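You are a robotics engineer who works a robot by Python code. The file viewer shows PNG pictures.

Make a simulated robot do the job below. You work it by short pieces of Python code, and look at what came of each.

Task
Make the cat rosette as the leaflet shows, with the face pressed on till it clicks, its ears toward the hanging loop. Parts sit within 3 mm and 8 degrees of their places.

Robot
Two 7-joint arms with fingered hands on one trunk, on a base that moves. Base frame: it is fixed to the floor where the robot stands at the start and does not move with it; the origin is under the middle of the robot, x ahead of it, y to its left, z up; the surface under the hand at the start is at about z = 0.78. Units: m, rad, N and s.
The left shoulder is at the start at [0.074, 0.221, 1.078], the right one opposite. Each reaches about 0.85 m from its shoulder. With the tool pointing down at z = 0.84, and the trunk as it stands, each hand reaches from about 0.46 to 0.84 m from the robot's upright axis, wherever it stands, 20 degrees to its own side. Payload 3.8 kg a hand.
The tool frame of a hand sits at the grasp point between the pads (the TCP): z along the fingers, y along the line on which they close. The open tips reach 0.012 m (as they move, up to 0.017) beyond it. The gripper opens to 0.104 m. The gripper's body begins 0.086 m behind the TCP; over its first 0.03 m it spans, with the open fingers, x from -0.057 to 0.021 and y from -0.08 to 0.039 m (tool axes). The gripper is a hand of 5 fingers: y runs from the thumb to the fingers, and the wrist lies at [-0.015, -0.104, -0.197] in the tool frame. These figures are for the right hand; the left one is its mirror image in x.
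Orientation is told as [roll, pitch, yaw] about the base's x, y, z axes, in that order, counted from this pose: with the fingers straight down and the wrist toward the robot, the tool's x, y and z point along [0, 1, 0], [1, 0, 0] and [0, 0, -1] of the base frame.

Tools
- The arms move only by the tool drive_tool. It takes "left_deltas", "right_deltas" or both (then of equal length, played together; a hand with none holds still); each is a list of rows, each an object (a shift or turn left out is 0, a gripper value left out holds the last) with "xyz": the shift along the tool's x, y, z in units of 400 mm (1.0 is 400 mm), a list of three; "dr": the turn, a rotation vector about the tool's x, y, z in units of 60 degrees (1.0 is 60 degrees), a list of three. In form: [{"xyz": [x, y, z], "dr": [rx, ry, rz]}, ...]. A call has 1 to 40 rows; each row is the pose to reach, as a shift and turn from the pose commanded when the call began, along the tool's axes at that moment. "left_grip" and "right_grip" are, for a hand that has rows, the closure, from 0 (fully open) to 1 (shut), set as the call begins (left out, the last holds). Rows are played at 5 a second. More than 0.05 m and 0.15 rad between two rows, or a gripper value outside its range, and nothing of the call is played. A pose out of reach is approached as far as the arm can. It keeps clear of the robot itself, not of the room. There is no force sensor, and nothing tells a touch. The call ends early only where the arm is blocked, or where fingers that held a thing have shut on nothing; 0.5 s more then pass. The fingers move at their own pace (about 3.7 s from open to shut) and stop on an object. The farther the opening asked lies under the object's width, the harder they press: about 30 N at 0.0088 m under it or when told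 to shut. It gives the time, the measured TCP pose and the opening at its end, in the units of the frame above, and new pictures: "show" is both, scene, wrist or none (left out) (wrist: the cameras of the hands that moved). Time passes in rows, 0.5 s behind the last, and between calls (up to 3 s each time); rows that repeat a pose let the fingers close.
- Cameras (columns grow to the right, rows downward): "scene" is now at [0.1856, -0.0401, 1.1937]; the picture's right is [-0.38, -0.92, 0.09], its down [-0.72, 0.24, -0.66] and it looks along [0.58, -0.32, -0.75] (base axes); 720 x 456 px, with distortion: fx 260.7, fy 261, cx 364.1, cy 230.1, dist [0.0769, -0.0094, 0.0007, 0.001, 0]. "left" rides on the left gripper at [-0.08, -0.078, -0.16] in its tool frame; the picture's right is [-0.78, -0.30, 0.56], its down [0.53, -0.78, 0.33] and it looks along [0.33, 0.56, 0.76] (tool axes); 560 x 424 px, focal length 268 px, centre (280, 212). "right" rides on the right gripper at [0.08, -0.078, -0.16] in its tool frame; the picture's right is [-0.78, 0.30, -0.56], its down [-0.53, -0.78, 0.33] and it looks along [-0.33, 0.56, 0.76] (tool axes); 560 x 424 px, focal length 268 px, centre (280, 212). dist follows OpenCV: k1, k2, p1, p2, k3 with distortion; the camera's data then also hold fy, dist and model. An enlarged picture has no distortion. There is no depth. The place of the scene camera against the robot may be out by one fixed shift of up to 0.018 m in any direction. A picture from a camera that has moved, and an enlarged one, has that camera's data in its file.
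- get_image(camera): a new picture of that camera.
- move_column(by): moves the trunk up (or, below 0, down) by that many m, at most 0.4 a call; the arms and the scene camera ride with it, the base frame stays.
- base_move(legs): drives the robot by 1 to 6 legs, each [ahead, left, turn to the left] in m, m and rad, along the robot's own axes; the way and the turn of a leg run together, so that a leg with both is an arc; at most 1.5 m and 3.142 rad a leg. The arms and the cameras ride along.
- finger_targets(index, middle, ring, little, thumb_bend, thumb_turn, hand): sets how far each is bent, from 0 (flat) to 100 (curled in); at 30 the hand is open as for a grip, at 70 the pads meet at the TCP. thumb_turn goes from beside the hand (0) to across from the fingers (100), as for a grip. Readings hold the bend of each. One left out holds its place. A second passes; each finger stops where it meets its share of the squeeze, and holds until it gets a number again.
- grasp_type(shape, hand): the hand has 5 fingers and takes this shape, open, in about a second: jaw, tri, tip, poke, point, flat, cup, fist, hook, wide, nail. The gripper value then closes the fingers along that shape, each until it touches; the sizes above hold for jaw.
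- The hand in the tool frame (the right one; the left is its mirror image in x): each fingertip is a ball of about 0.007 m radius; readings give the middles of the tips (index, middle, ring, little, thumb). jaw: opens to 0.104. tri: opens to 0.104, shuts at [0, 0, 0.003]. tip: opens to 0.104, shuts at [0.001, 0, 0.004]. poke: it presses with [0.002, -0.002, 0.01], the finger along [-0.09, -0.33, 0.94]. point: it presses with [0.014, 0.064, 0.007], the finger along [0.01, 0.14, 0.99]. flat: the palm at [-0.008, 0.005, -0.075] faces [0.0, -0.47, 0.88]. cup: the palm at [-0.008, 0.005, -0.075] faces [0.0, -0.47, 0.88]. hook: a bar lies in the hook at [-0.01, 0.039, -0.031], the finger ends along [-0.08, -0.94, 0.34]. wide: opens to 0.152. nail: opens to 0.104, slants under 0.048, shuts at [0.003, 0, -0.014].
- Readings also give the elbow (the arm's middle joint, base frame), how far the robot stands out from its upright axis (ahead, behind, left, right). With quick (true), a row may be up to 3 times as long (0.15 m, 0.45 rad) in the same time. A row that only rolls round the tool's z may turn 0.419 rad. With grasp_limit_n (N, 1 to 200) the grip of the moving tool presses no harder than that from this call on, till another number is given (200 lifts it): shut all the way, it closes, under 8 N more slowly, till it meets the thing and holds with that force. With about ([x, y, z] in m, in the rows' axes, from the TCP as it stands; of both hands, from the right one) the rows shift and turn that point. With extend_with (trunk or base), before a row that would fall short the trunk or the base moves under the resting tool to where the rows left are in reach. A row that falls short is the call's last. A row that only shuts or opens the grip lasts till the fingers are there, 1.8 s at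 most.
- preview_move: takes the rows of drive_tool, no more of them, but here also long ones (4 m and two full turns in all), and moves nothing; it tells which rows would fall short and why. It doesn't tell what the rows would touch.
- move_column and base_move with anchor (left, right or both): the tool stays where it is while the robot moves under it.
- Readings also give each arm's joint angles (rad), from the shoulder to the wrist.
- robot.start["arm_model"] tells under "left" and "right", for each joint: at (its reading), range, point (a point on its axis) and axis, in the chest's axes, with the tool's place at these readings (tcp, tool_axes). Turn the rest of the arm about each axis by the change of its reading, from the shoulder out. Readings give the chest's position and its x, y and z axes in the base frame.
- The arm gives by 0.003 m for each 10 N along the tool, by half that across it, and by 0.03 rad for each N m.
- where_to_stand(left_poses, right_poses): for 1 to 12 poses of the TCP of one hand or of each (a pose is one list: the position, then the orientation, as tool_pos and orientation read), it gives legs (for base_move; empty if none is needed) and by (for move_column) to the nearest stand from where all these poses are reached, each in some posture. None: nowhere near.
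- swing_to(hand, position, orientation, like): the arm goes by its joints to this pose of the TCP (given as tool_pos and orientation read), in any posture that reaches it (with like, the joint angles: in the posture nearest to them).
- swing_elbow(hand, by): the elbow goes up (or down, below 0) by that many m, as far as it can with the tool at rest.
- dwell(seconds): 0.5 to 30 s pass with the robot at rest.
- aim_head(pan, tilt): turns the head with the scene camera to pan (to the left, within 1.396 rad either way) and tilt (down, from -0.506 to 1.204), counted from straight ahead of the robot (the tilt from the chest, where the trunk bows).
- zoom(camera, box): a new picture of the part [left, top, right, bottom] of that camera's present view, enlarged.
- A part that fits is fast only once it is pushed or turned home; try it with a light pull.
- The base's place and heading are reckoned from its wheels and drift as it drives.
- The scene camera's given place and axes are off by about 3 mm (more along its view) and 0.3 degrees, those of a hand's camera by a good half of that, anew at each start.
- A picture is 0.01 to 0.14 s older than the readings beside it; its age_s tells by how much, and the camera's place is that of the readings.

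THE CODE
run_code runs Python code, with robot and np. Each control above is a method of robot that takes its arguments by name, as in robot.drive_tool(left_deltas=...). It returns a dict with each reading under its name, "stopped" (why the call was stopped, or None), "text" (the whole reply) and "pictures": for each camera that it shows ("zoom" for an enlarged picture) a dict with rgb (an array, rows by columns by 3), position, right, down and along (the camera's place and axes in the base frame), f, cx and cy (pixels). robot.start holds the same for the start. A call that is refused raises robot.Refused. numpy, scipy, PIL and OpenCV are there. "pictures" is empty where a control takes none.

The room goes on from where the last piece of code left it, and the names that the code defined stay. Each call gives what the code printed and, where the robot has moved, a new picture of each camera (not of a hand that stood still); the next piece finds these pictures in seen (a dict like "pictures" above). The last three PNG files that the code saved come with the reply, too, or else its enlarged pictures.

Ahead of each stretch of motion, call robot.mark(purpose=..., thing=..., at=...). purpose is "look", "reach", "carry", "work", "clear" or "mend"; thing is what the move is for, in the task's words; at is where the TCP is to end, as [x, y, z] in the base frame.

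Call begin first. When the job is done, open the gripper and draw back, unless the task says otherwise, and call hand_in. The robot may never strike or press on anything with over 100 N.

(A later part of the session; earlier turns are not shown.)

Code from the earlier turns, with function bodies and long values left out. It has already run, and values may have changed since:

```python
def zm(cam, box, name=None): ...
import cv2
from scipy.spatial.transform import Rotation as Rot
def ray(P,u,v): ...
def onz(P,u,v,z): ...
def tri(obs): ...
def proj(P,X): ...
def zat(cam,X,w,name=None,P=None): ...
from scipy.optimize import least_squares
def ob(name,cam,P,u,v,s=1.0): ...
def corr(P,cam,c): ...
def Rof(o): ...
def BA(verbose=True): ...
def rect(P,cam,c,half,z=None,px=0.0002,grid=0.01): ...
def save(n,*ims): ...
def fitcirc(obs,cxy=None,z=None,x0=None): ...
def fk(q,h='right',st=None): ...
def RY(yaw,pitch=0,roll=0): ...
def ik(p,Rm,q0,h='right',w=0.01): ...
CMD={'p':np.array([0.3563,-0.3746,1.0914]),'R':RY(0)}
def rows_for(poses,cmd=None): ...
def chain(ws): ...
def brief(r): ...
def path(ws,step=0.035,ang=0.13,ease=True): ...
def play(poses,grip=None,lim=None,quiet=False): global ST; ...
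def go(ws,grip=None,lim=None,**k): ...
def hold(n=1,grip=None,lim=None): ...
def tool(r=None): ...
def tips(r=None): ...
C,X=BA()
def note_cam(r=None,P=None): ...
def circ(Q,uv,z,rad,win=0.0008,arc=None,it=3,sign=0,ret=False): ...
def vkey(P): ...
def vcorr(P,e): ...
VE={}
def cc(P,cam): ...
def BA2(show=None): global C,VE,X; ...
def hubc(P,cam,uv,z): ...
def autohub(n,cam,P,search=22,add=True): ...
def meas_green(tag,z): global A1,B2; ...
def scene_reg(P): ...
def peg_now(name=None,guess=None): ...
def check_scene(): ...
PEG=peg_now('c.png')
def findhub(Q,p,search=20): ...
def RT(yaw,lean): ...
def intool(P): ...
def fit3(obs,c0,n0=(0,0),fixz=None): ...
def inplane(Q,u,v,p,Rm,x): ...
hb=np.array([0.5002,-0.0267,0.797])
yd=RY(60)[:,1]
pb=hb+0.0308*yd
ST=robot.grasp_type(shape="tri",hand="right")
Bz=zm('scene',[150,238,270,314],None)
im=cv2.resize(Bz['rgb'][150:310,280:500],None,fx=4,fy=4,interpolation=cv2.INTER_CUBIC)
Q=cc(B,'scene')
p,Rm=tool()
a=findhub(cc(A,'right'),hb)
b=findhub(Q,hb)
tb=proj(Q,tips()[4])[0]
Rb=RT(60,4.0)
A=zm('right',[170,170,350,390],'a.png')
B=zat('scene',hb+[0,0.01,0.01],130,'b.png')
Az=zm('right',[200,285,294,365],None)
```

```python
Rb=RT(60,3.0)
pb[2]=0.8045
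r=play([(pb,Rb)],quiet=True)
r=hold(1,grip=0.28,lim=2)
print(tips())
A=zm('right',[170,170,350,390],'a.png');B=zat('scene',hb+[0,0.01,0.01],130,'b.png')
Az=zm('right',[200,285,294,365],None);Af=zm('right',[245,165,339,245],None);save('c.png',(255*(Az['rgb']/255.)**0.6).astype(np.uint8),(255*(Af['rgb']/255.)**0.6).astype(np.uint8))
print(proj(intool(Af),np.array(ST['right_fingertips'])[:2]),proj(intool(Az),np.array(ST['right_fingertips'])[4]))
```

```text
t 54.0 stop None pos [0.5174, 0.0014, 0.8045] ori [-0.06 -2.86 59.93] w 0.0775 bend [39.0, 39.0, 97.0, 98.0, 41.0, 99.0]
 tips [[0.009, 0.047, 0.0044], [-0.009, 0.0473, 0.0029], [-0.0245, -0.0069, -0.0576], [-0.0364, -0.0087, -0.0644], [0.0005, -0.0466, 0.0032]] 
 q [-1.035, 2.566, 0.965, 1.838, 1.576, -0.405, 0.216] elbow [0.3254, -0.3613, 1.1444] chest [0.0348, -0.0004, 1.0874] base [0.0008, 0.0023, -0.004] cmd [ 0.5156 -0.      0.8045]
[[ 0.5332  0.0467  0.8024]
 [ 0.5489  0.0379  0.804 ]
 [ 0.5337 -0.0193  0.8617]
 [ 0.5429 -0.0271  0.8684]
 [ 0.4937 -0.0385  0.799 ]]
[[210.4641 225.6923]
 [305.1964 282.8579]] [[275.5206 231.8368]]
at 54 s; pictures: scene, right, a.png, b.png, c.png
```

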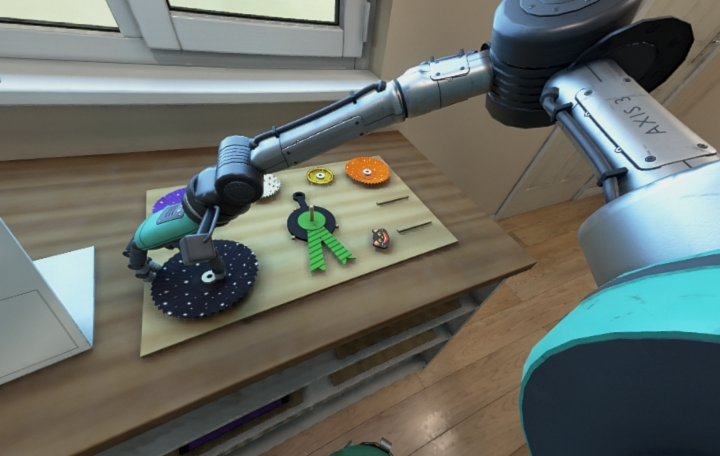

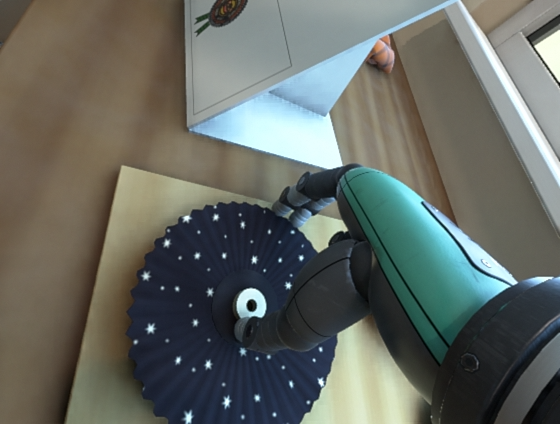

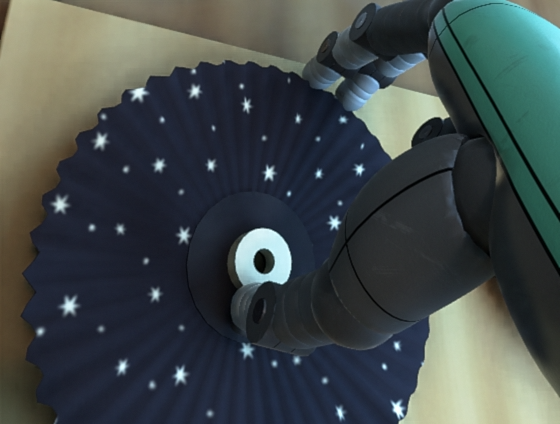

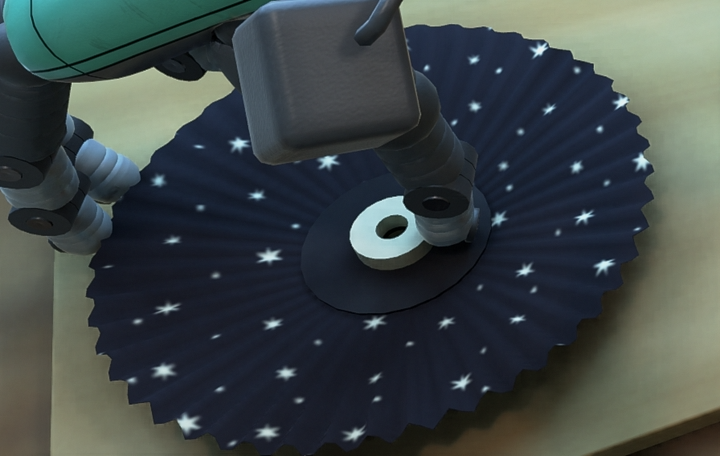

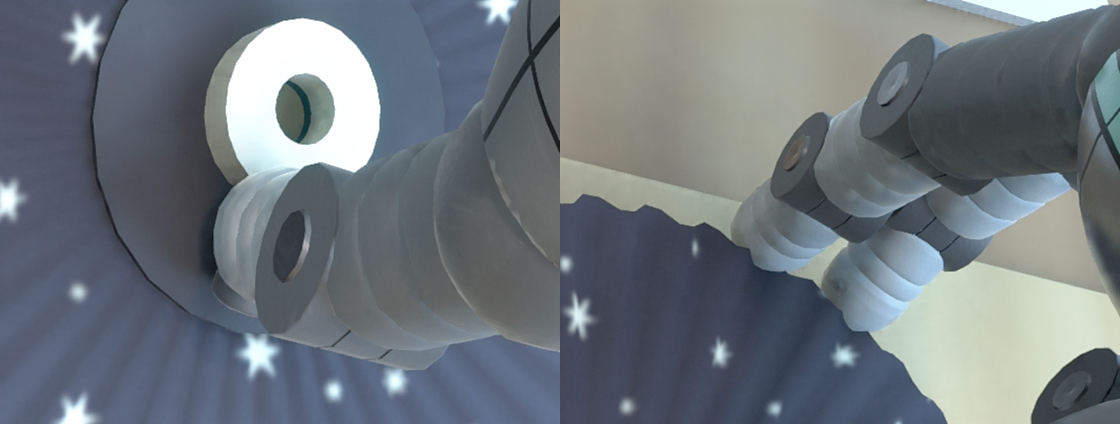

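```python
robot.mark(purpose="carry",thing="black fan",at=[float(PEG[0]+0.01),float(PEG[1]+0.03),0.816])
p=CMD['p'].copy()
r=play([(p+[0,0,d],Rb) for d in(0.002,0.005,0.009,0.013)])
A=zm('right',[170,170,350,390],'a.png');B=zat('scene',hb+[0,0.01,0.01],140,'b.png')
Az=zm('right',[200,285,294,365],None);Af=zm('right',[245,165,339,245],None);save('c.png',(255*(Az['rgb']/255.)**0.6).astype(np.uint8),(255*(Af['rgb']/255.)**0.6).astype(np.uint8))
```

```text
t 55.4 stop None pos [0.5174, 0.0003, 0.8185] ori [-0.06 -2.86 59.93] w 0.0741 bend [41.0, 41.0, 95.0, 96.0, 43.0, 99.0]
 tips [[0.0085, 0.0452, 0.0045], [-0.0088, 0.0434, 0.0037], [-0.0249, -0.0068, -0.0562], [-0.0362, -0.0083, -0.0624], [-0.0003, -0.0455, 0.0029]] 
 q [-1.011, 2.552, 0.979, 1.85, 1.611, -0.429, 0.195] elbow [0.3193, -0.3643, 1.1489] chest [0.0349, -0.0004, 1.0874] base [0.0008, 0.0023, -0.004] cmd [ 0.5156 -0.      0.8175]
at 55 s; pictures: scene, right, a.png, b.png, c.png
```

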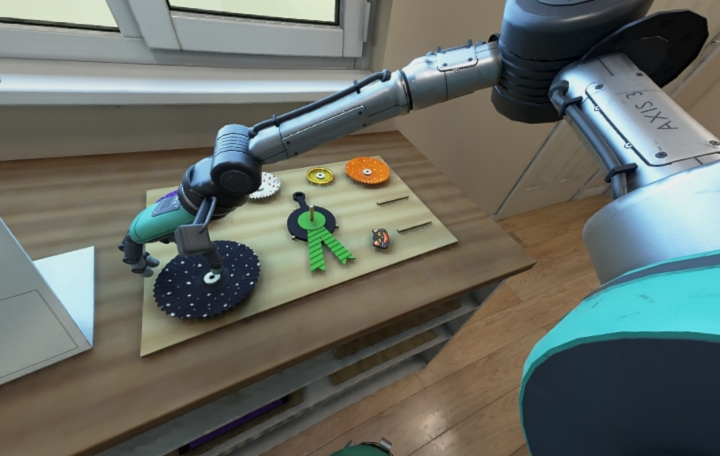

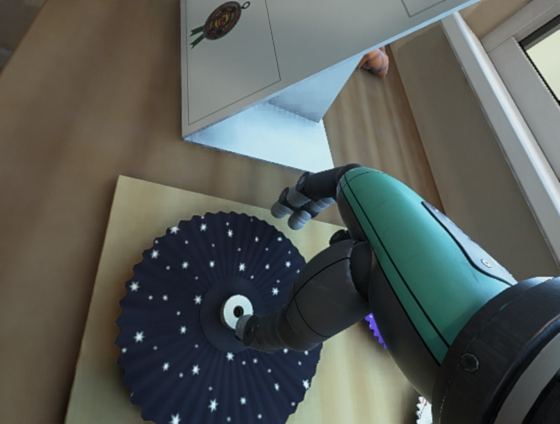

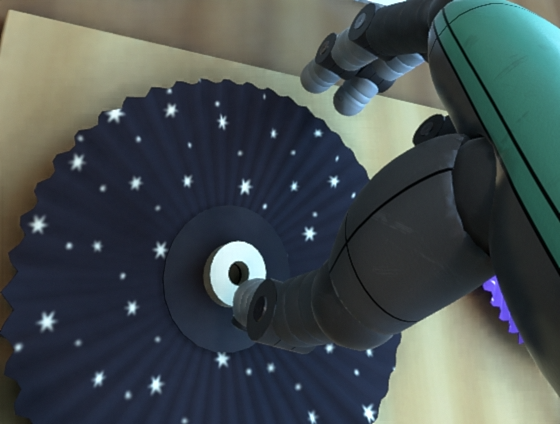

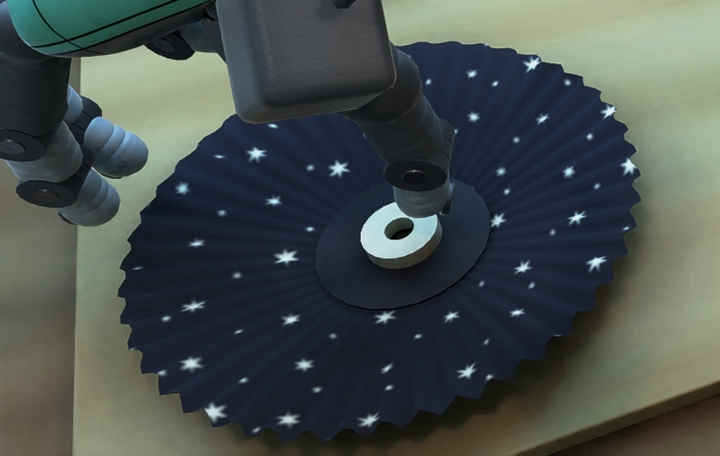

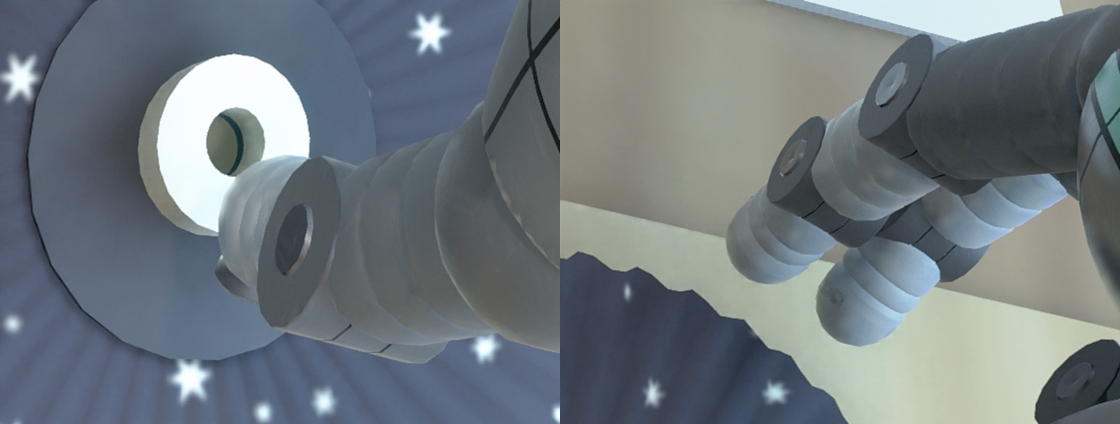

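```python
Q=cc(B,'scene');b=findhub(Q,hb);h1=onz(Q,*b[0],0.797);Q=cc(A,'right');a=findhub(Q,hb);h2=onz(Q,*a[0],0.797);print(h1,h2)
hb=(h1+h2)/2
Rb=RT(66,2.0)
pb=hb-RY(66)@[0.0012,-0.0012,0];pb[2]=0.7855
robot.mark(purpose="mend",thing="black fan",at=pb.tolist())
ST=robot.grasp_type(shape="nail",hand="right")
r=go([(pb+[0,0,0.026],Rb)],grip=0.71,step=0.006)
r=go([(pb+[0,0,0.008],Rb)],step=0.007)
print(tips());P=note_cam()
A=zm('right',[210,190,350,330],'a.png');B=zat('scene',hb+[0,0.0,0.01],120,'b.png')
a=findhub(cc(A,'right'),hb);p,Rm=tool();print('hub in tool',onz(intool(A),*a[0],p[2]-0.797))
```

```text
[ 0.4972 -0.0272  0.797 ] [ 0.4971 -0.0294  0.797 ]
t 58.1 stop None pos [0.4999, -0.0271, 0.8114] ori [ 0.   -2.12 66.  ] w 0.0325 bend [71.0, 93.0, 95.0, 96.0, 48.0, 100.0]
 tips [[0.0016, 0.0221, -0.0142], [-0.009, -0.0042, -0.0467], [-0.0251, -0.007, -0.0558], [-0.0372, -0.0081, -0.0618], [0.001, -0.0241, -0.0151]] 
 q [-1.045, 2.433, 1.007, 1.899, 1.747, -0.476, -0.094] elbow [0.304, -0.3941, 1.134] chest [0.0348, -0.0005, 1.0874] base [0.0008, 0.0023, -0.004] cmd [ 0.4987 -0.0277  0.8115]
t 59.2 stop None pos [0.499, -0.0266, 0.7949] ori [ 0.   -2.12 66.  ] w 0.0309 bend [70.0, 93.0, 95.0, 96.0, 50.0, 100.0]
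 tips [[0.0016, 0.0221, -0.0142], [-0.009, -0.0042, -0.0467], [-0.0256, -0.0077, -0.0552], [-0.037, -0.0071, -0.0613], [0.0019, -0.0231, -0.014]] 
 q [-1.073, 2.45, 0.983, 1.885, 1.716, -0.44, -0.084] elbow [0.3093, -0.3872, 1.1283] chest [0.0348, -0.0005, 1.0874] base [0.0008, 0.0023, -0.004] cmd [ 0.4987 -0.0277  0.7935]
[[ 0.5063 -0.0063  0.8099]
 [ 0.5048 -0.0357  0.8414]
 [ 0.5184 -0.0459  0.8498]
 [ 0.529  -0.0502  0.8559]
 [ 0.4877 -0.0474  0.808 ]]
cam in tool [ 0.0792 -0.079  -0.1603] [-0.6753  0.6707  2.5084]  in cmd [ 0.0794 -0.0782 -0.1615] [-0.676   0.6734  2.508 ]
hub in tool [ 0.0019 -0.0003 -0.0021]
at 59 s; pictures: scene, right, a.png, b.png
```

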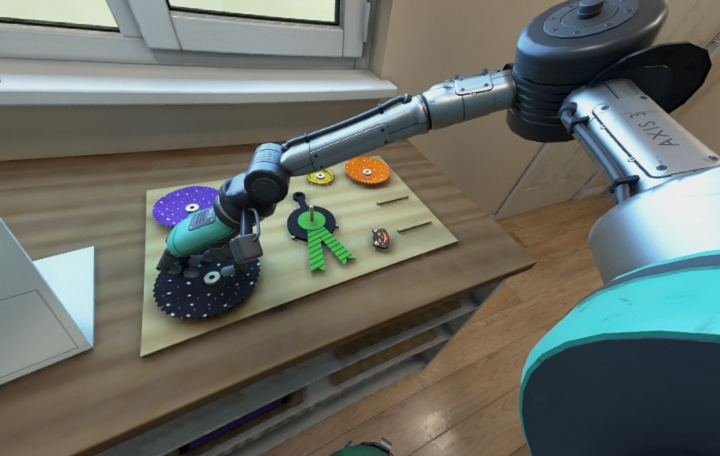

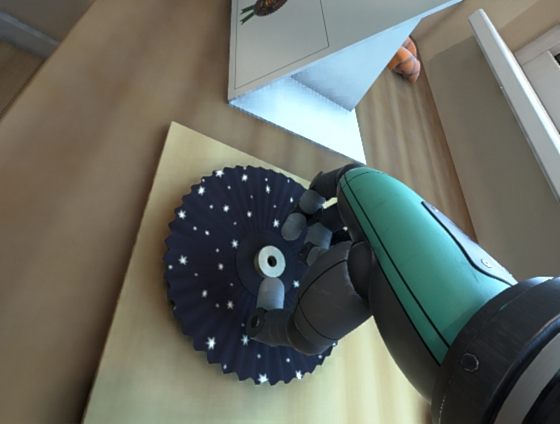

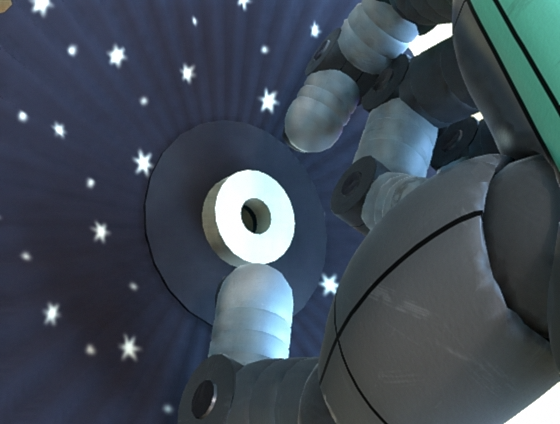

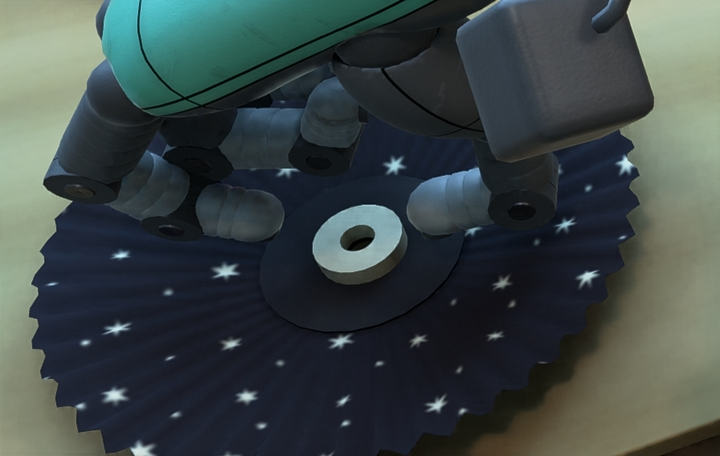

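```python
Rb=RT(66,1.0);pb[2]=0.7848
robot.mark(purpose="reach",thing="black fan",at=pb.tolist())
r=play([(pb+[0,0,0.004],Rb),(pb+[0,0,0.0015],Rb),(pb,Rb)])
A_open=zm('right',[210,190,350,330],'c.png')
r=hold(1,grip=1.0,lim=5)
print(tips())
A=zm('right',[210,190,350,330],'a.png');B=zat('scene',hb+[0,0.0,0.01],120,'b.png')
```

```text
t 60.0 stop None pos [0.4988, -0.0277, 0.7854] ori [ 0.23 -1.09 65.83] w 0.0309 bend [70.0, 93.0, 95.0, 96.0, 50.0, 100.0]
 tips [[0.0016, 0.0221, -0.0142], [-0.009, -0.0042, -0.0467], [-0.0256, -0.0077, -0.0552], [-0.037, -0.0071, -0.0613], [0.0019, -0.0231, -0.014]] 
 q [-1.086, 2.473, 0.976, 1.866, 1.71, -0.44, -0.077] elbow [0.3116, -0.3807, 1.1261] chest [0.0348, -0.0004, 1.0874] base [0.0008, 0.0023, -0.004] cmd [ 0.4987 -0.0277  0.7848]
t 61.5 stop None pos [0.4987, -0.028, 0.7858] ori [ 0.23 -1.09 65.83] w 0.0146 bend [73.0, 97.0, 98.0, 99.0, 50.0, 100.0]
 tips [[0.0037, 0.0141, -0.0133], [-0.0085, -0.004, -0.053], [-0.0253, -0.0075, -0.0604], [-0.0363, -0.0084, -0.0661], [0.0032, -0.0164, -0.0149]] 
 q [-1.086, 2.471, 0.976, 1.868, 1.712, -0.44, -0.079] elbow [0.3116, -0.3807, 1.1261] chest [0.034, -0.001, 1.0883] base [0.0008, 0.0023, -0.004] cmd [ 0.4987 -0.0277  0.7848]
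[[ 0.501  -0.0139  0.7994]
 [ 0.5046 -0.0361  0.8387]
 [ 0.5185 -0.0463  0.8459]
 [ 0.5281 -0.0518  0.8516]
 [ 0.489  -0.0419  0.8004]]
at 61 s; pictures: scene, right, c.png, a.png, b.png
```

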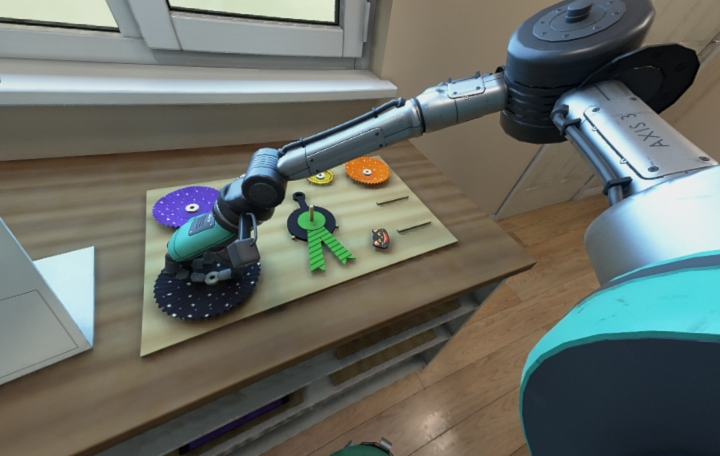

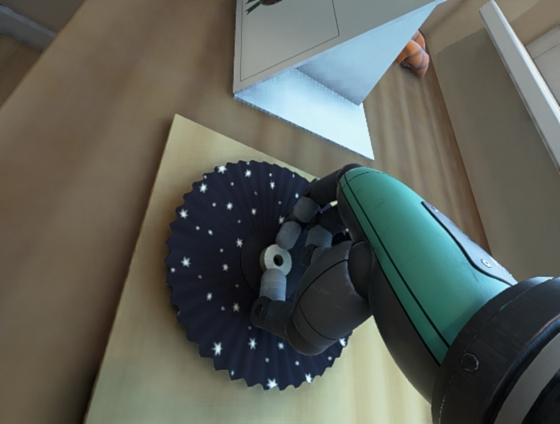

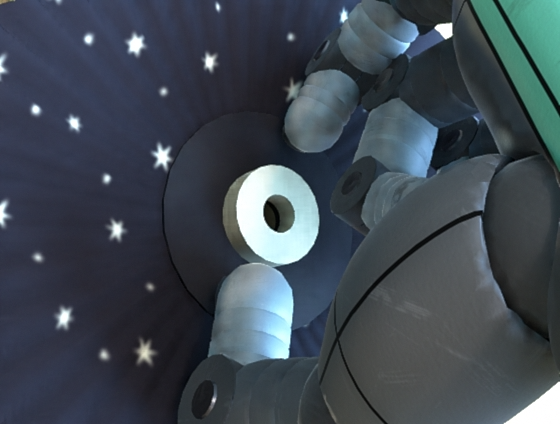

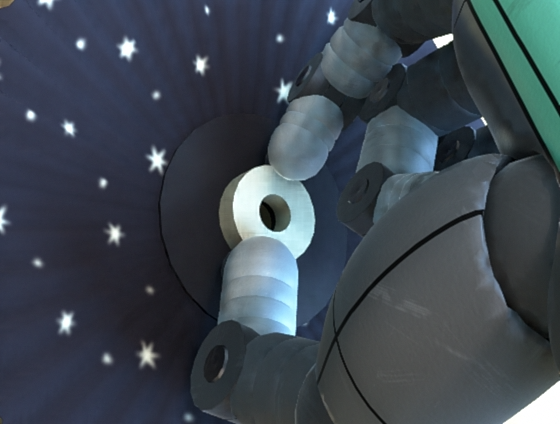

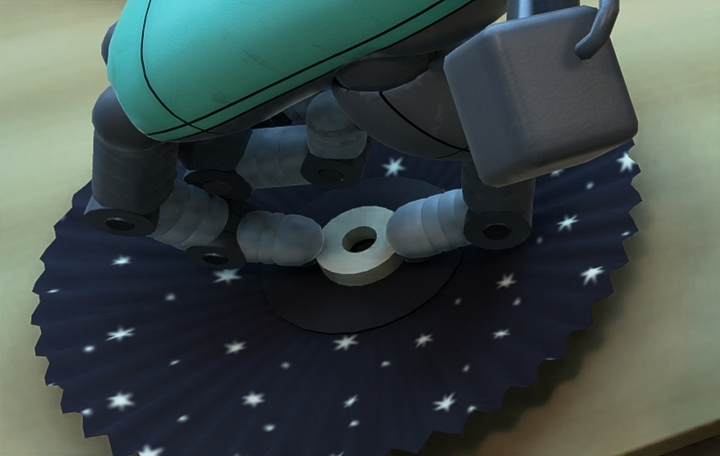

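```python
A_ref=A
robot.mark(purpose="carry",thing="black fan",at=[float(PEG[0]),float(PEG[1]),0.80])
p=CMD['p'].copy()
r=play([(p+[0,0,d],Rb) for d in(0.006,0.014,0.022)])
A=zm('right',[210,190,350,330],'a.png');B=zat('scene',hb+[0,0.0,0.02],140,'b.png')
```

```text
t 62.5 stop None pos [0.4983, -0.027, 0.8081] ori [ 0.23 -1.09 65.83] w 0.0149 bend [73.0, 100.0, 100.0, 100.0, 50.0, 100.0]
 tips [[0.0037, 0.0141, -0.0133], [-0.0089, -0.0035, -0.058], [-0.0252, -0.0057, -0.0644], [-0.0361, -0.0059, -0.069], [0.0032, -0.0164, -0.0149]] 
 q [-1.045, 2.452, 0.998, 1.888, 1.749, -0.482, -0.087] elbow [0.3092, -0.3874, 1.1371] chest [0.0341, -0.001, 1.0882] base [0.0008, 0.0023, -0.004] cmd [ 0.4987 -0.0277  0.8068]
at 63 s; pictures: scene, right, a.png, b.png
```

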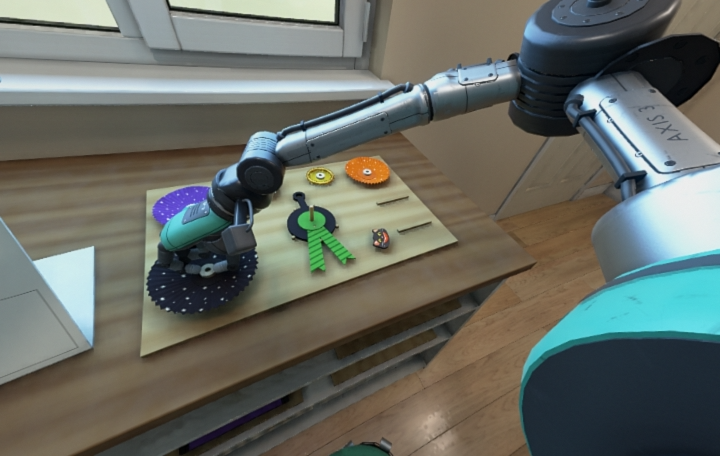

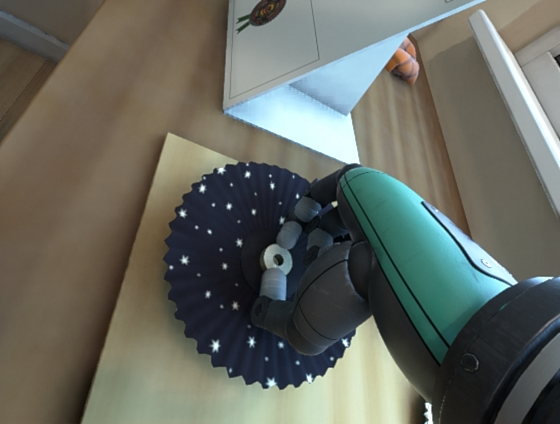

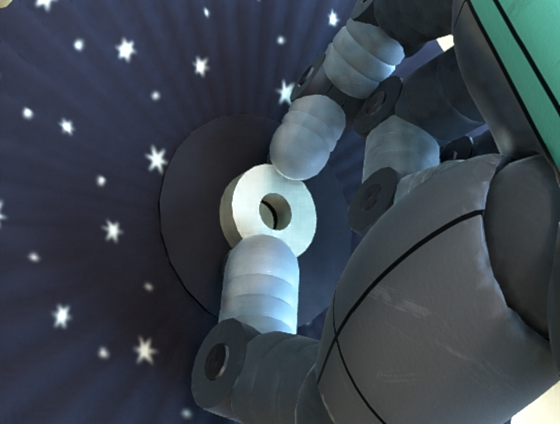

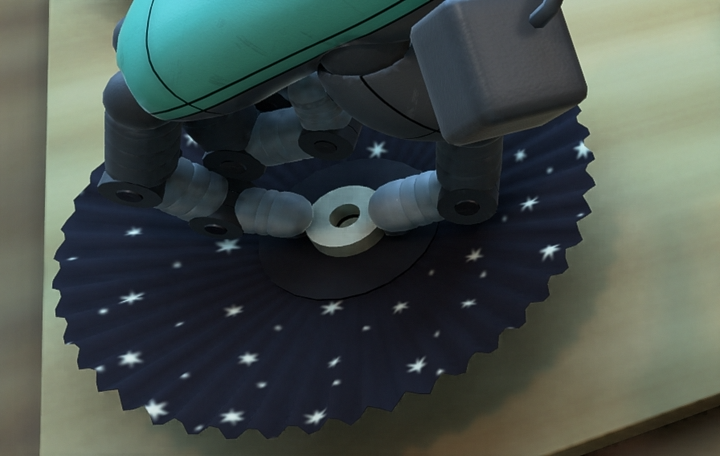

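```python
S=robot.get_image(camera='scene')['pictures']['scene']
def reg_scene(names,S=None):
    """register the present scene view on fixed landmarks (rotation only + small shift prior)"""
    S=S or robot.get_image(camera='scene')['pictures']['scene'];O=[]
    for n in names:
        Z=zat('scene',X[n],120,None,S);Q=corr(Z,'scene',C);a=findhub(Q,X[n],search=10)
        if a[2]<0.09: O.append((Q,X[n],a[0]))
    s=least_squares(lambda e:np.concatenate([(proj(vcorr(Q,e),p)[0]-uv)/0.4 for Q,p,uv in O]+[e/np.array([0.002]*3+[0.0008]*3)]),np.zeros(6),x_scale=0.001)
    VE[vkey(S)]=s.x;print('scene reg',len(O),s.x,s.fun[:-6].round(1));return S
reg_scene(['orange','gold','purple'],S)
def peg_now(name=None,guess=None):
    Z=zm('scene',[270,175,390,258],name);Q=cc(Z,'scene');g=X['pegtop'] if guess is None else guess
    uv=proj(Q,g)[0];im=cv2.GaussianBlur(Z['rgb'].min(2).astype(np.float32),(0,0),3)
    u0,v0=int(uv[0])-9,int(uv[1])-7;w=im[v0:v0+17,u0:u0+17];j=np.unravel_index(w.argmax(),w.shape)
    a=circ(Q,(u0+j[1],v0+j[0]),X['pegtop'][2],0.0028,sign=-1,win=0.0006)
    p=onz(Q,*a[0],X['pegtop'][2]);print('peg',p,a);return p,Z
PEG,ZPEG=peg_now('c.png')
Rp=RT(78,1.0);hin=np.array([0.003,-0.001,-0.0112])
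pp=PEG-Rp@hin;pp[2]=0.8425
r=go([(CMD['p']+[0.004,-0.02,0.04],RT(68,1)),(pp+[-0.003,0.025,0.014],RT(77,1)),(pp+[0,0,0.006],Rp)],step=0.022)
r=play([(pp+[0,0,0.003],Rp),(pp+[0,0,0.001],Rp),(pp,Rp)])
P=note_cam()
A=zm('right',[210,190,350,330],'a.png');B=zat('scene',PEG,130,'b.png')
```

```text
scene reg 2 [ 0.0002 -0.0002 -0.0003  0.0001 -0.0001 -0.0001] [-0.3  0.2  0.3 -0.2]
peg [ 0.5424 -0.2241  0.8403] (array([254.9571, 169.3222]), np.float64(2.75), 0.066, 71)
t 65.3 stop None pos [0.547, -0.2238, 0.8498] ori [-0.17 -1.09 77.86] w 0.0148 bend [73.0, 100.0, 100.0, 100.0, 50.0, 100.0]
 tips [[0.0037, 0.0141, -0.0133], [-0.0089, -0.0035, -0.058], [-0.0252, -0.0057, -0.0644], [-0.0361, -0.0059, -0.069], [0.0032, -0.0164, -0.0149]] 
 q [-0.958, 2.138, 0.955, 1.58, 2.414, -0.932, -1.169] elbow [0.2457, -0.45, 1.13] chest [0.0353, 0.0001, 1.0872] base [0.0008, 0.0023, -0.004] cmd [ 0.5456 -0.2236  0.8485]
t 66.2 stop None pos [0.5457, -0.2226, 0.842] ori [ 0.   -1.03 77.92] w 0.0148 bend [73.0, 100.0, 100.0, 100.0, 50.0, 100.0]
 tips [[0.0037, 0.0141, -0.0133], [-0.0089, -0.0035, -0.058], [-0.0252, -0.0057, -0.0644], [-0.0361, -0.0059, -0.069], [0.0032, -0.0164, -0.0149]] 
 q [-0.972, 2.14, 0.951, 1.581, 2.412, -0.916, -1.176] elbow [0.246, -0.4536, 1.1268] chest [0.0353, -0.0001, 1.0872] base [0.0008, 0.0023, -0.004] cmd [ 0.5456 -0.2236  0.8425]
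cam in tool [ 0.0789 -0.0791 -0.1596] [-0.6746  0.6707  2.5066]  in cmd [ 0.0791 -0.0781 -0.1591] [-0.6755  0.6712  2.5078]
at 66 s; pictures: scene, right, c.png, a.png, b.png
```

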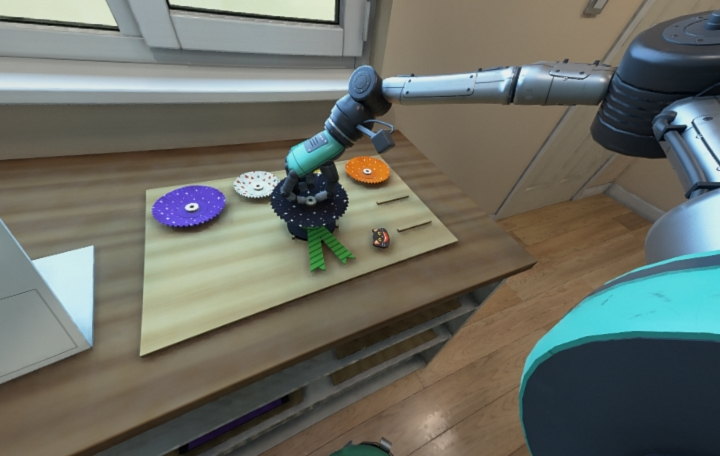

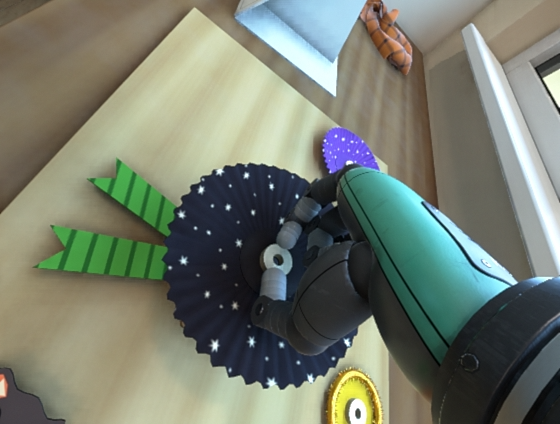

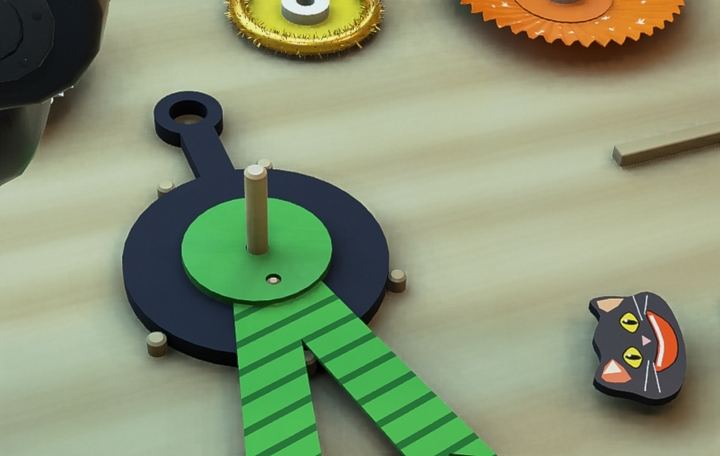

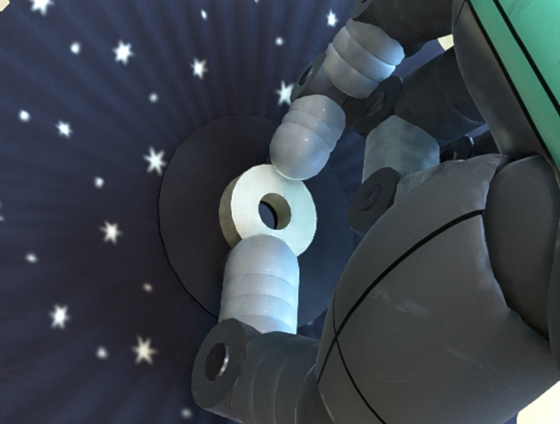

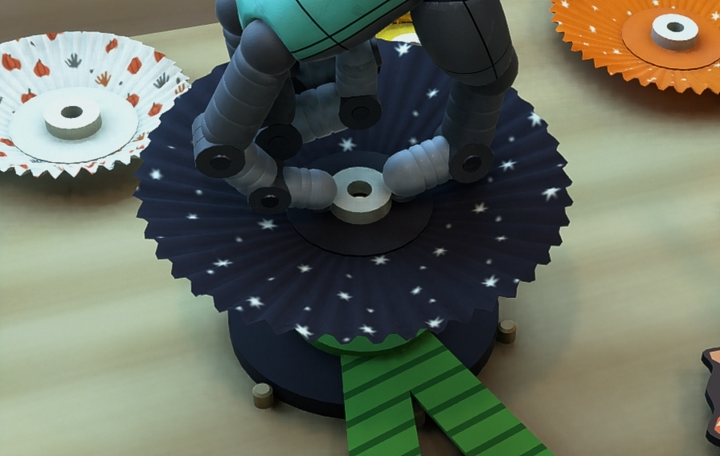

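```python
def rectQ(Q,c,half,px=0.0002):
    n=int(round(2*half/px));a=(np.arange(n)-n/2)*px
    yy,xx=np.meshgrid(c[1]-a,c[0]-a)
    uv=proj(Q,np.stack([xx.ravel(),yy.ravel(),np.full(n*n,c[2])],1)).reshape(n,n,2).astype(np.float32)
    return cv2.remap(Q['rgb'],uv[...,0],uv[...,1],cv2.INTER_CUBIC,borderMode=cv2.BORDER_REPLICATE)
def greenness(im):
    f=im.astype(np.float32)+5;return np.clip((f[...,1]/f[...,0]-1.2)/0.6,0,1)
def match(Qs,Qh,c,half=0.016,feat=greenness):
    a=feat(rectQ(Qs,c,half));b=feat(rectQ(Qh,c,half+0.005))
    m=cv2.matchTemplate(b,a,cv2.TM_CCOEFF_NORMED);i,j=np.unravel_index(m.argmax(),m.shape)
    sub=lambda l,c,r:0.5*(l-r)/(l-2*c+r)
    di=i+sub(m[i-1,j],m[i,j],m[i+1,j])-25;dj=j+sub(m[i,j-1],m[i,j],m[i,j+1])-25
    return proj(Qh,c+[-di*0.0002,-dj*0.0002,0])[0],float(m.max())
ZT=X['loop'][2]+0.004-(X['gh'][2]-X['t1'][2]);print('tail z',ZT)
TAILS=[np.array([0.421,-0.238,ZT]),np.array([0.428,-0.180,ZT])]
def reg_hand(S,P,hubs=()):
    O=[]
    for c in TAILS:
        Qs=cc(zat('scene',c,120,None,S),'scene');Qh=corr(zat('right',c,110,None,P),'right',C)
        uv,sc=match(Qs,Qh,c);print('tail match',round(sc,2),uv-proj(Qh,c)[0])
        if sc>0.85: O.append((Qh,c,uv,1.2))
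    for n in hubs:
        Qh=corr(zat('right',X[n],94,None,P),'right',C);a=findhub(Qh,X[n]);print(n,a[0]-proj(Qh,X[n])[0],a[1:])
        if a[2]<0.07: O.append((Qh,X[n],a[0],1.0))
    s=least_squares(lambda e:np.concatenate([(proj(vcorr(Q,e),p)[0]-uv)/sg for Q,p,uv,sg in O]+[e/np.array([0.0015]*3+[0.001]*3)]),np.zeros(6),x_scale=0.001)
    VE[vkey(P)]=s.x;print('hand reg',len(O),s.x,s.fun[:-6].round(1))
def hole_now(slm,hlm,hin):
    S=reg_scene(slm);P=robot.get_image(camera='right')['pictures']['right'];reg_hand(S,P,hlm)
    p,Rm=tool();g=p+Rm@hin
    Qa=cc(zat('right',g,94,None,P),'right');Qb=cc(zat('scene',g,120,None,S),'scene')
    a=findhub(Qa,g);b=findhub(Qb,g,search=12)
    h,e=tri([(Qa,*a[0]),(Qb,*b[0])]);print('hole',h,'miss',np.round(e,4),a[1:],b[1:],'in tool',Rm.T@(h-p),'minus cmd',h-CMD['p'],'\n OFFSET from peg',h-PEG)
    return h
def tilt_now(Aref,Anow,Rref,hin,Rrim,hr=0.006):
    Q=intool(Aref);n=Rref.T@[0,0,1.]
    g0=cv2.cvtColor(Aref['rgb'],cv2.COLOR_RGB2GRAY);g1=cv2.cvtColor(Anow['rgb'],cv2.COLOR_RGB2GRAY)
    g1=np.clip(g1.astype(float)*g0[:,:180].mean()/g1[:,:180].mean(),0,255).astype(np.uint8)
    mask=np.zeros_like(g0);mask[10:-10,10:175]=255;mask[10:100,:270]=255
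    pts=cv2.goodFeaturesToTrack(g0,60,0.03,10,mask=mask)
    p1,stt,_=cv2.calcOpticalFlowPyrLK(g0,g1,pts,None,winSize=(19,19),maxLevel=2)
    P3=[];U=[]
    for a,b,k in zip(pts[:,0],p1[:,0],stt[:,0]):
        o,d=ray(Q,*a);hh=0
        for _ in range(6):
            p=o+d*np.dot(hin+hh*n-o,n)/np.dot(d,n);rr=np.linalg.norm(p-hin-hh*n);hh=-0.006+max(0,rr-0.025)/(Rrim-0.025)*(hr+0.006)
        if k and 0.02<rr<Rrim+0.001: P3.append(p);U.append(b)
    P3=np.array(P3);U=np.array(U)
    s=least_squares(lambda x:np.concatenate([(proj(Q,hin+x[3:]+Rot.from_rotvec(x[:3]).apply(P3-hin))-U).ravel()/0.3,x[3:]/0.0005]),np.zeros(6),loss='cauchy',x_scale=0.001)
    nn=Rot.from_rotvec(s.x[:3]).apply(n);print('pts',len(U),'rot deg',np.degrees(s.x[:3]),'shift',s.x[3:],'med res',np.median(np.abs(s.fun)),'world tilt deg',np.degrees((tool()[1]@nn)[:2]))
    return nn
h=hole_now(['orange','white','purple'],['gold'],hin)
nn=tilt_now(A_ref,A,RT(66,1.0),hin,0.0733)
```

```text
tail z 0.7981545505037688
scene reg 3 [ 0.0002 -0.0001 -0.0004 -0.0001  0.0001  0.0001] [ 0.2 -0.1 -0.2  0.3  0.1 -0.2]
tail match 0.97 [ 5.5128 24.2399]
tail match 0.99 [ 3.4853 20.8823]
gold [-2.5134  9.4289] (np.float64(4.24), 0.028, 72)
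hand reg 3 [ 0.0007  0.0001 -0.0017 -0.0014  0.0018  0.0019] [ 0.4 -1.  -0.6  0.2  0.1  0.5]
hole [ 0.5431 -0.2234  0.8536] miss [0. 0.] (np.float64(4.38), 0.08, 72) (np.float64(4.37), 0.134, 72) in tool [ 0.0023 -0.0011 -0.0116] minus cmd [-0.0024  0.0002  0.0111] 
 OFFSET from peg [0.0007 0.0007 0.0133]
pts 27 rot deg [ 0.9501 -5.2033  1.0644] shift [ 0.0001  0.0004 -0.0001] med res 0.3490426100032096 world tilt deg [-4.8494  2.0294]
at 66 s; pictures: 283_zoom.png, 284_zoom.png, 285_zoom.png
```

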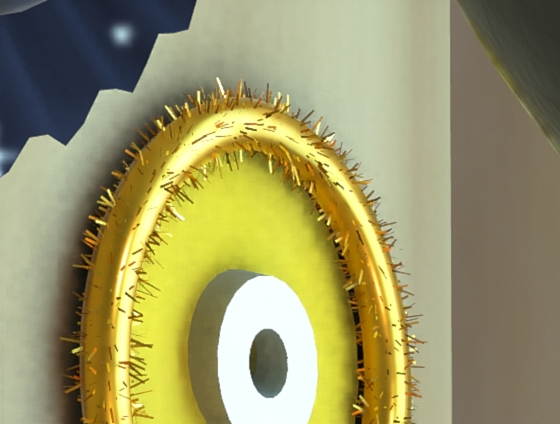

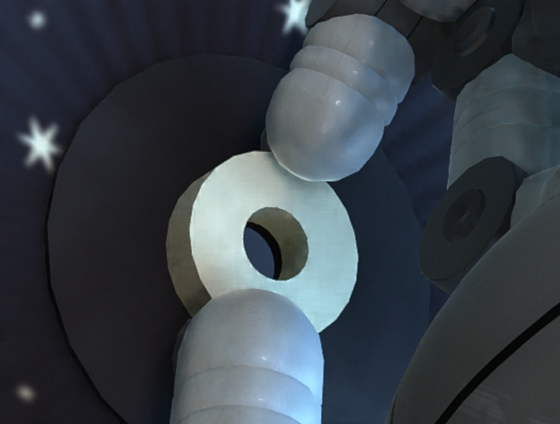

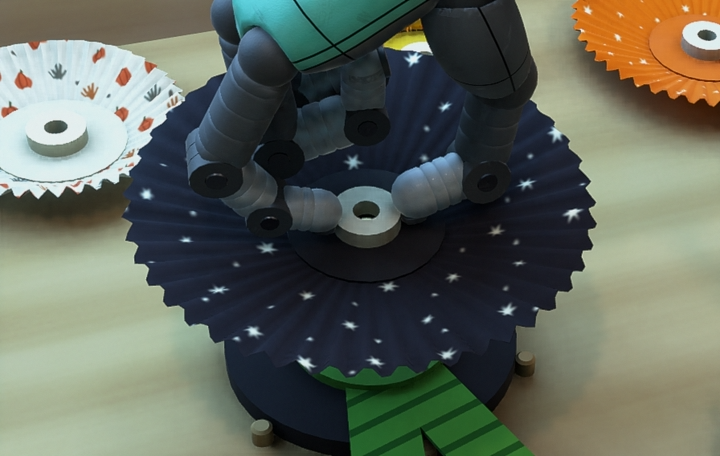

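```python
def level(Rm,nn):
    n=Rm@nn;ax=np.cross(n,[0,0,1.]);return Rot.from_rotvec(ax/np.linalg.norm(ax)*np.arcsin(np.linalg.norm(ax))).as_matrix()@Rm
hin=CMD['R'].T@(h-CMD['p']-[0,0.0004,0]);print(hin)
Rp=level(CMD['R'],nn)
pp=PEG+[0,0,0.0105]-Rp@hin
r=go([(pp,Rp)],ang=0.03)
h=hole_now(['orange','white','purple'],['gold'],hin)
A=zm('right',[210,190,350,330],'a.png');B=zat('scene',PEG,130,'b.png')
nn=tilt_now(A_ref,A,RT(66,1.0),np.array([0.003,-0.001,-0.0112]),0.0733)
```

```text
[ 0.0023 -0.0006 -0.0111]
t 67.5 stop None pos [0.5427, -0.2228, 0.8393] ori [ 5.33 -2.12 77.75] w 0.0148 bend [73.0, 100.0, 100.0, 100.0, 50.0, 100.0]
 tips [[0.0037, 0.0141, -0.0133], [-0.0089, -0.0035, -0.058], [-0.0252, -0.0057, -0.0644], [-0.0361, -0.0059, -0.069], [0.0032, -0.0164, -0.0149]] 
 q [-1.019, 2.176, 0.974, 1.494, 2.494, -1.0, -1.199] elbow [0.2561, -0.4499, 1.122] chest [0.0352, -0.0001, 1.0872] base [0.0008, 0.0023, -0.004] cmd [ 0.5439 -0.2235  0.8396]
scene reg 3 [ 0.0002  0.     -0.0004  0.      0.      0.    ] [ 0.1 -0.  -0.1  0.3  0.  -0.2]
tail match 0.98 [ 7.8287 13.7112]
tail match 0.99 [ 6.8152 10.4457]
gold [4.8258 5.996 ] (np.float64(4.26), 0.03, 55)
hand reg 3 [ 0.0002  0.0004 -0.0013 -0.0013  0.001   0.0006] [ 0.5 -1.  -0.7  0.5  0.   0.3]
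hole [ 0.5421 -0.224   0.8513] miss [0.0001 0.0001] (np.float64(4.33), 0.029, 72) (np.float64(4.27), 0.033, 72) in tool [ 0.0015 -0.0009 -0.012 ] minus cmd [-0.0018 -0.0006  0.0117] 
 OFFSET from peg [-0.0003  0.0001  0.011 ]
pts 27 rot deg [ 1.0639 -5.7393  1.1139] shift [ 0.0002  0.0003 -0.0002] med res 0.3950268331436746 world tilt deg [-0.3738  0.0788]
at 67 s; pictures: scene, right, a.png, b.png
```

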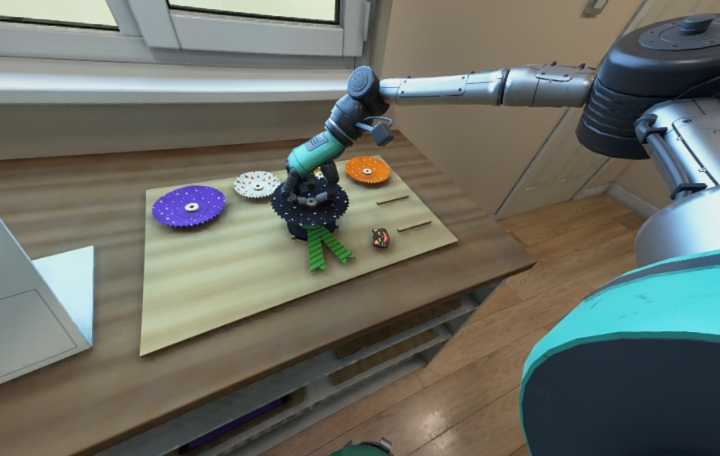

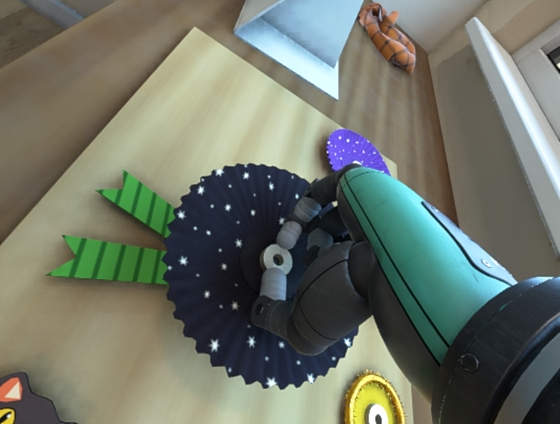

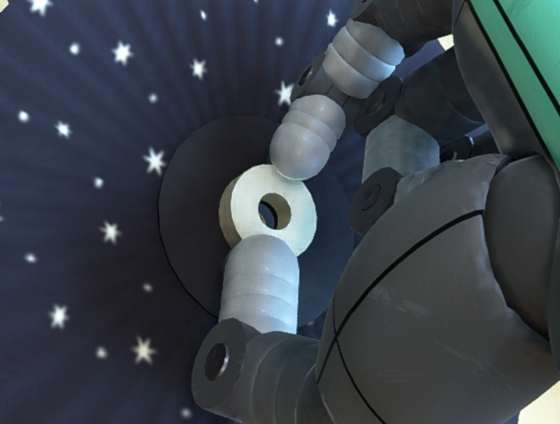

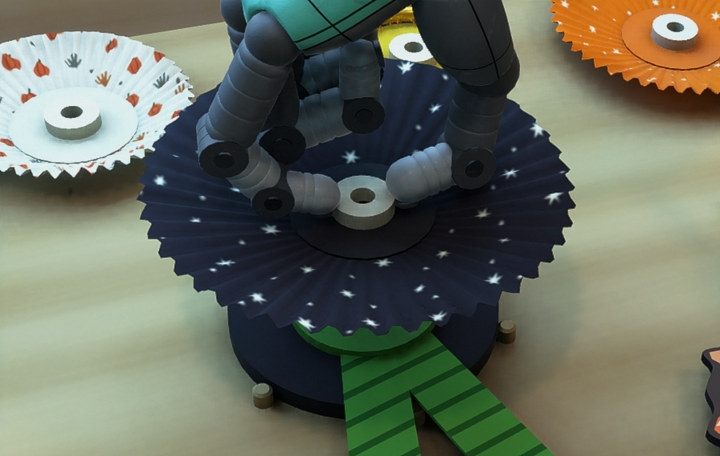

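```python
p=CMD['p'].copy()
r=play([(p+[0,0,-d],Rp) for d in (0.002,0.004,0.006,0.008)])
A=zm('right',[210,190,350,330],'a.png');B=zat('scene',PEG,130,'b.png')
```

```text
t 68.7 stop None pos [0.545, -0.224, 0.8317] ori [ 5.33 -2.12 77.75] w 0.0148 bend [73.0, 100.0, 100.0, 100.0, 50.0, 100.0]
 tips [[0.0037, 0.0141, -0.0133], [-0.0089, -0.0035, -0.058], [-0.0252, -0.0057, -0.0644], [-0.0361, -0.0059, -0.069], [0.0032, -0.0164, -0.0149]] 
 q [-1.035, 2.18, 0.974, 1.487, 2.496, -0.988, -1.213] elbow [0.258, -0.4471, 1.1211] chest [0.0353, -0.0001, 1.0872] base [0.0008, 0.0023, -0.004] cmd [ 0.5439 -0.2235  0.8316]
at 69 s; pictures: scene, right, a.png, b.png
```

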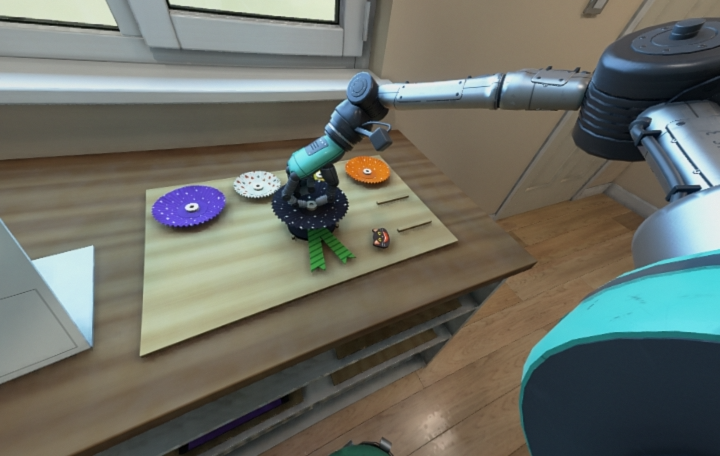

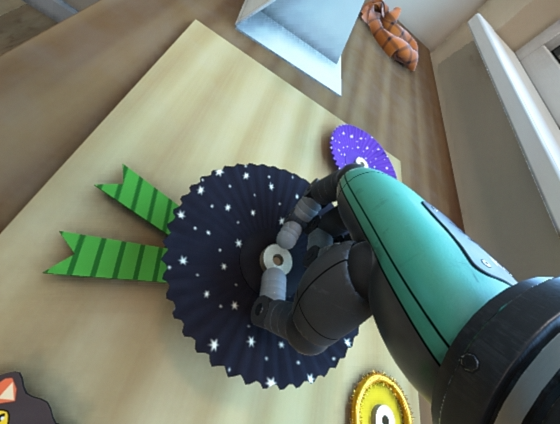

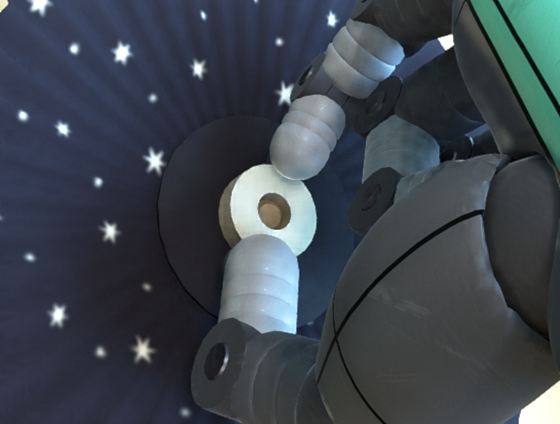

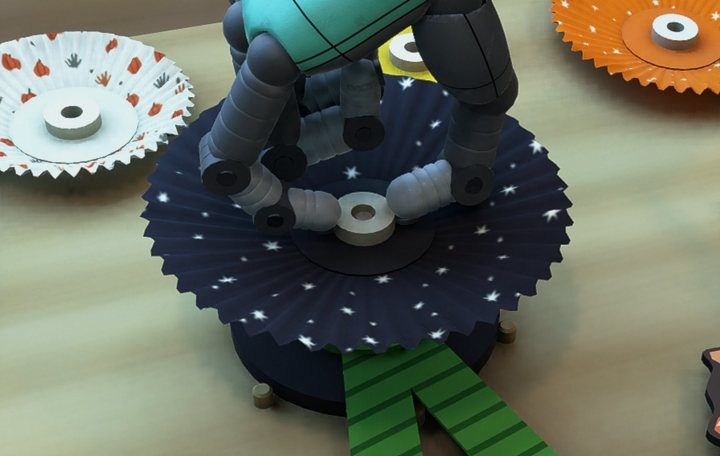

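```python
r=go([([0.5436,-0.2233,0.7988],Rp)],step=0.006)
A=zm('right',[210,190,350,330],'c.png')
robot.mark(purpose="clear",thing="black fan",at=[0.5436,-0.2233,0.86])
r=hold(1,grip=0.70)
A=zm('right',[210,190,350,330],'a.png');B=zat('scene',PEG-[0,0,0.02],130,'b.png')
```

```text
t 70.2 stop None pos [0.5446, -0.2231, 0.7991] ori [ 5.33 -2.12 77.75] w 0.0148 bend [73.0, 100.0, 100.0, 100.0, 50.0, 100.0]
 tips [[0.0037, 0.0141, -0.0133], [-0.0089, -0.0035, -0.058], [-0.0252, -0.0057, -0.0644], [-0.0361, -0.0059, -0.069], [0.0032, -0.0164, -0.0149]] 
 q [-1.107, 2.197, 0.972, 1.463, 2.506, -0.941, -1.262] elbow [0.2623, -0.4421, 1.1067] chest [0.0353, -0.0001, 1.0872] base [0.0008, 0.0023, -0.004] cmd [ 0.5436 -0.2233  0.7988]
t 71.7 stop None pos [0.5448, -0.2232, 0.7993] ori [ 5.21 -2.12 77.75] w 0.0308 bend [69.0, 93.0, 96.0, 97.0, 50.0, 100.0]
 tips [[0.0024, 0.0235, -0.0129], [-0.0091, -0.0047, -0.0463], [-0.0249, -0.0072, -0.0569], [-0.037, -0.0072, -0.0629], [0.0017, -0.0237, -0.0147]] 
 q [-1.107, 2.197, 0.972, 1.463, 2.506, -0.941, -1.262] elbow [0.2623, -0.4421, 1.1067] chest [0.0353, 0.0, 1.0872] base [0.0008, 0.0023, -0.004] cmd [ 0.5436 -0.2233  0.7988]
at 72 s; pictures: scene, right, c.png, a.png, b.png
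```

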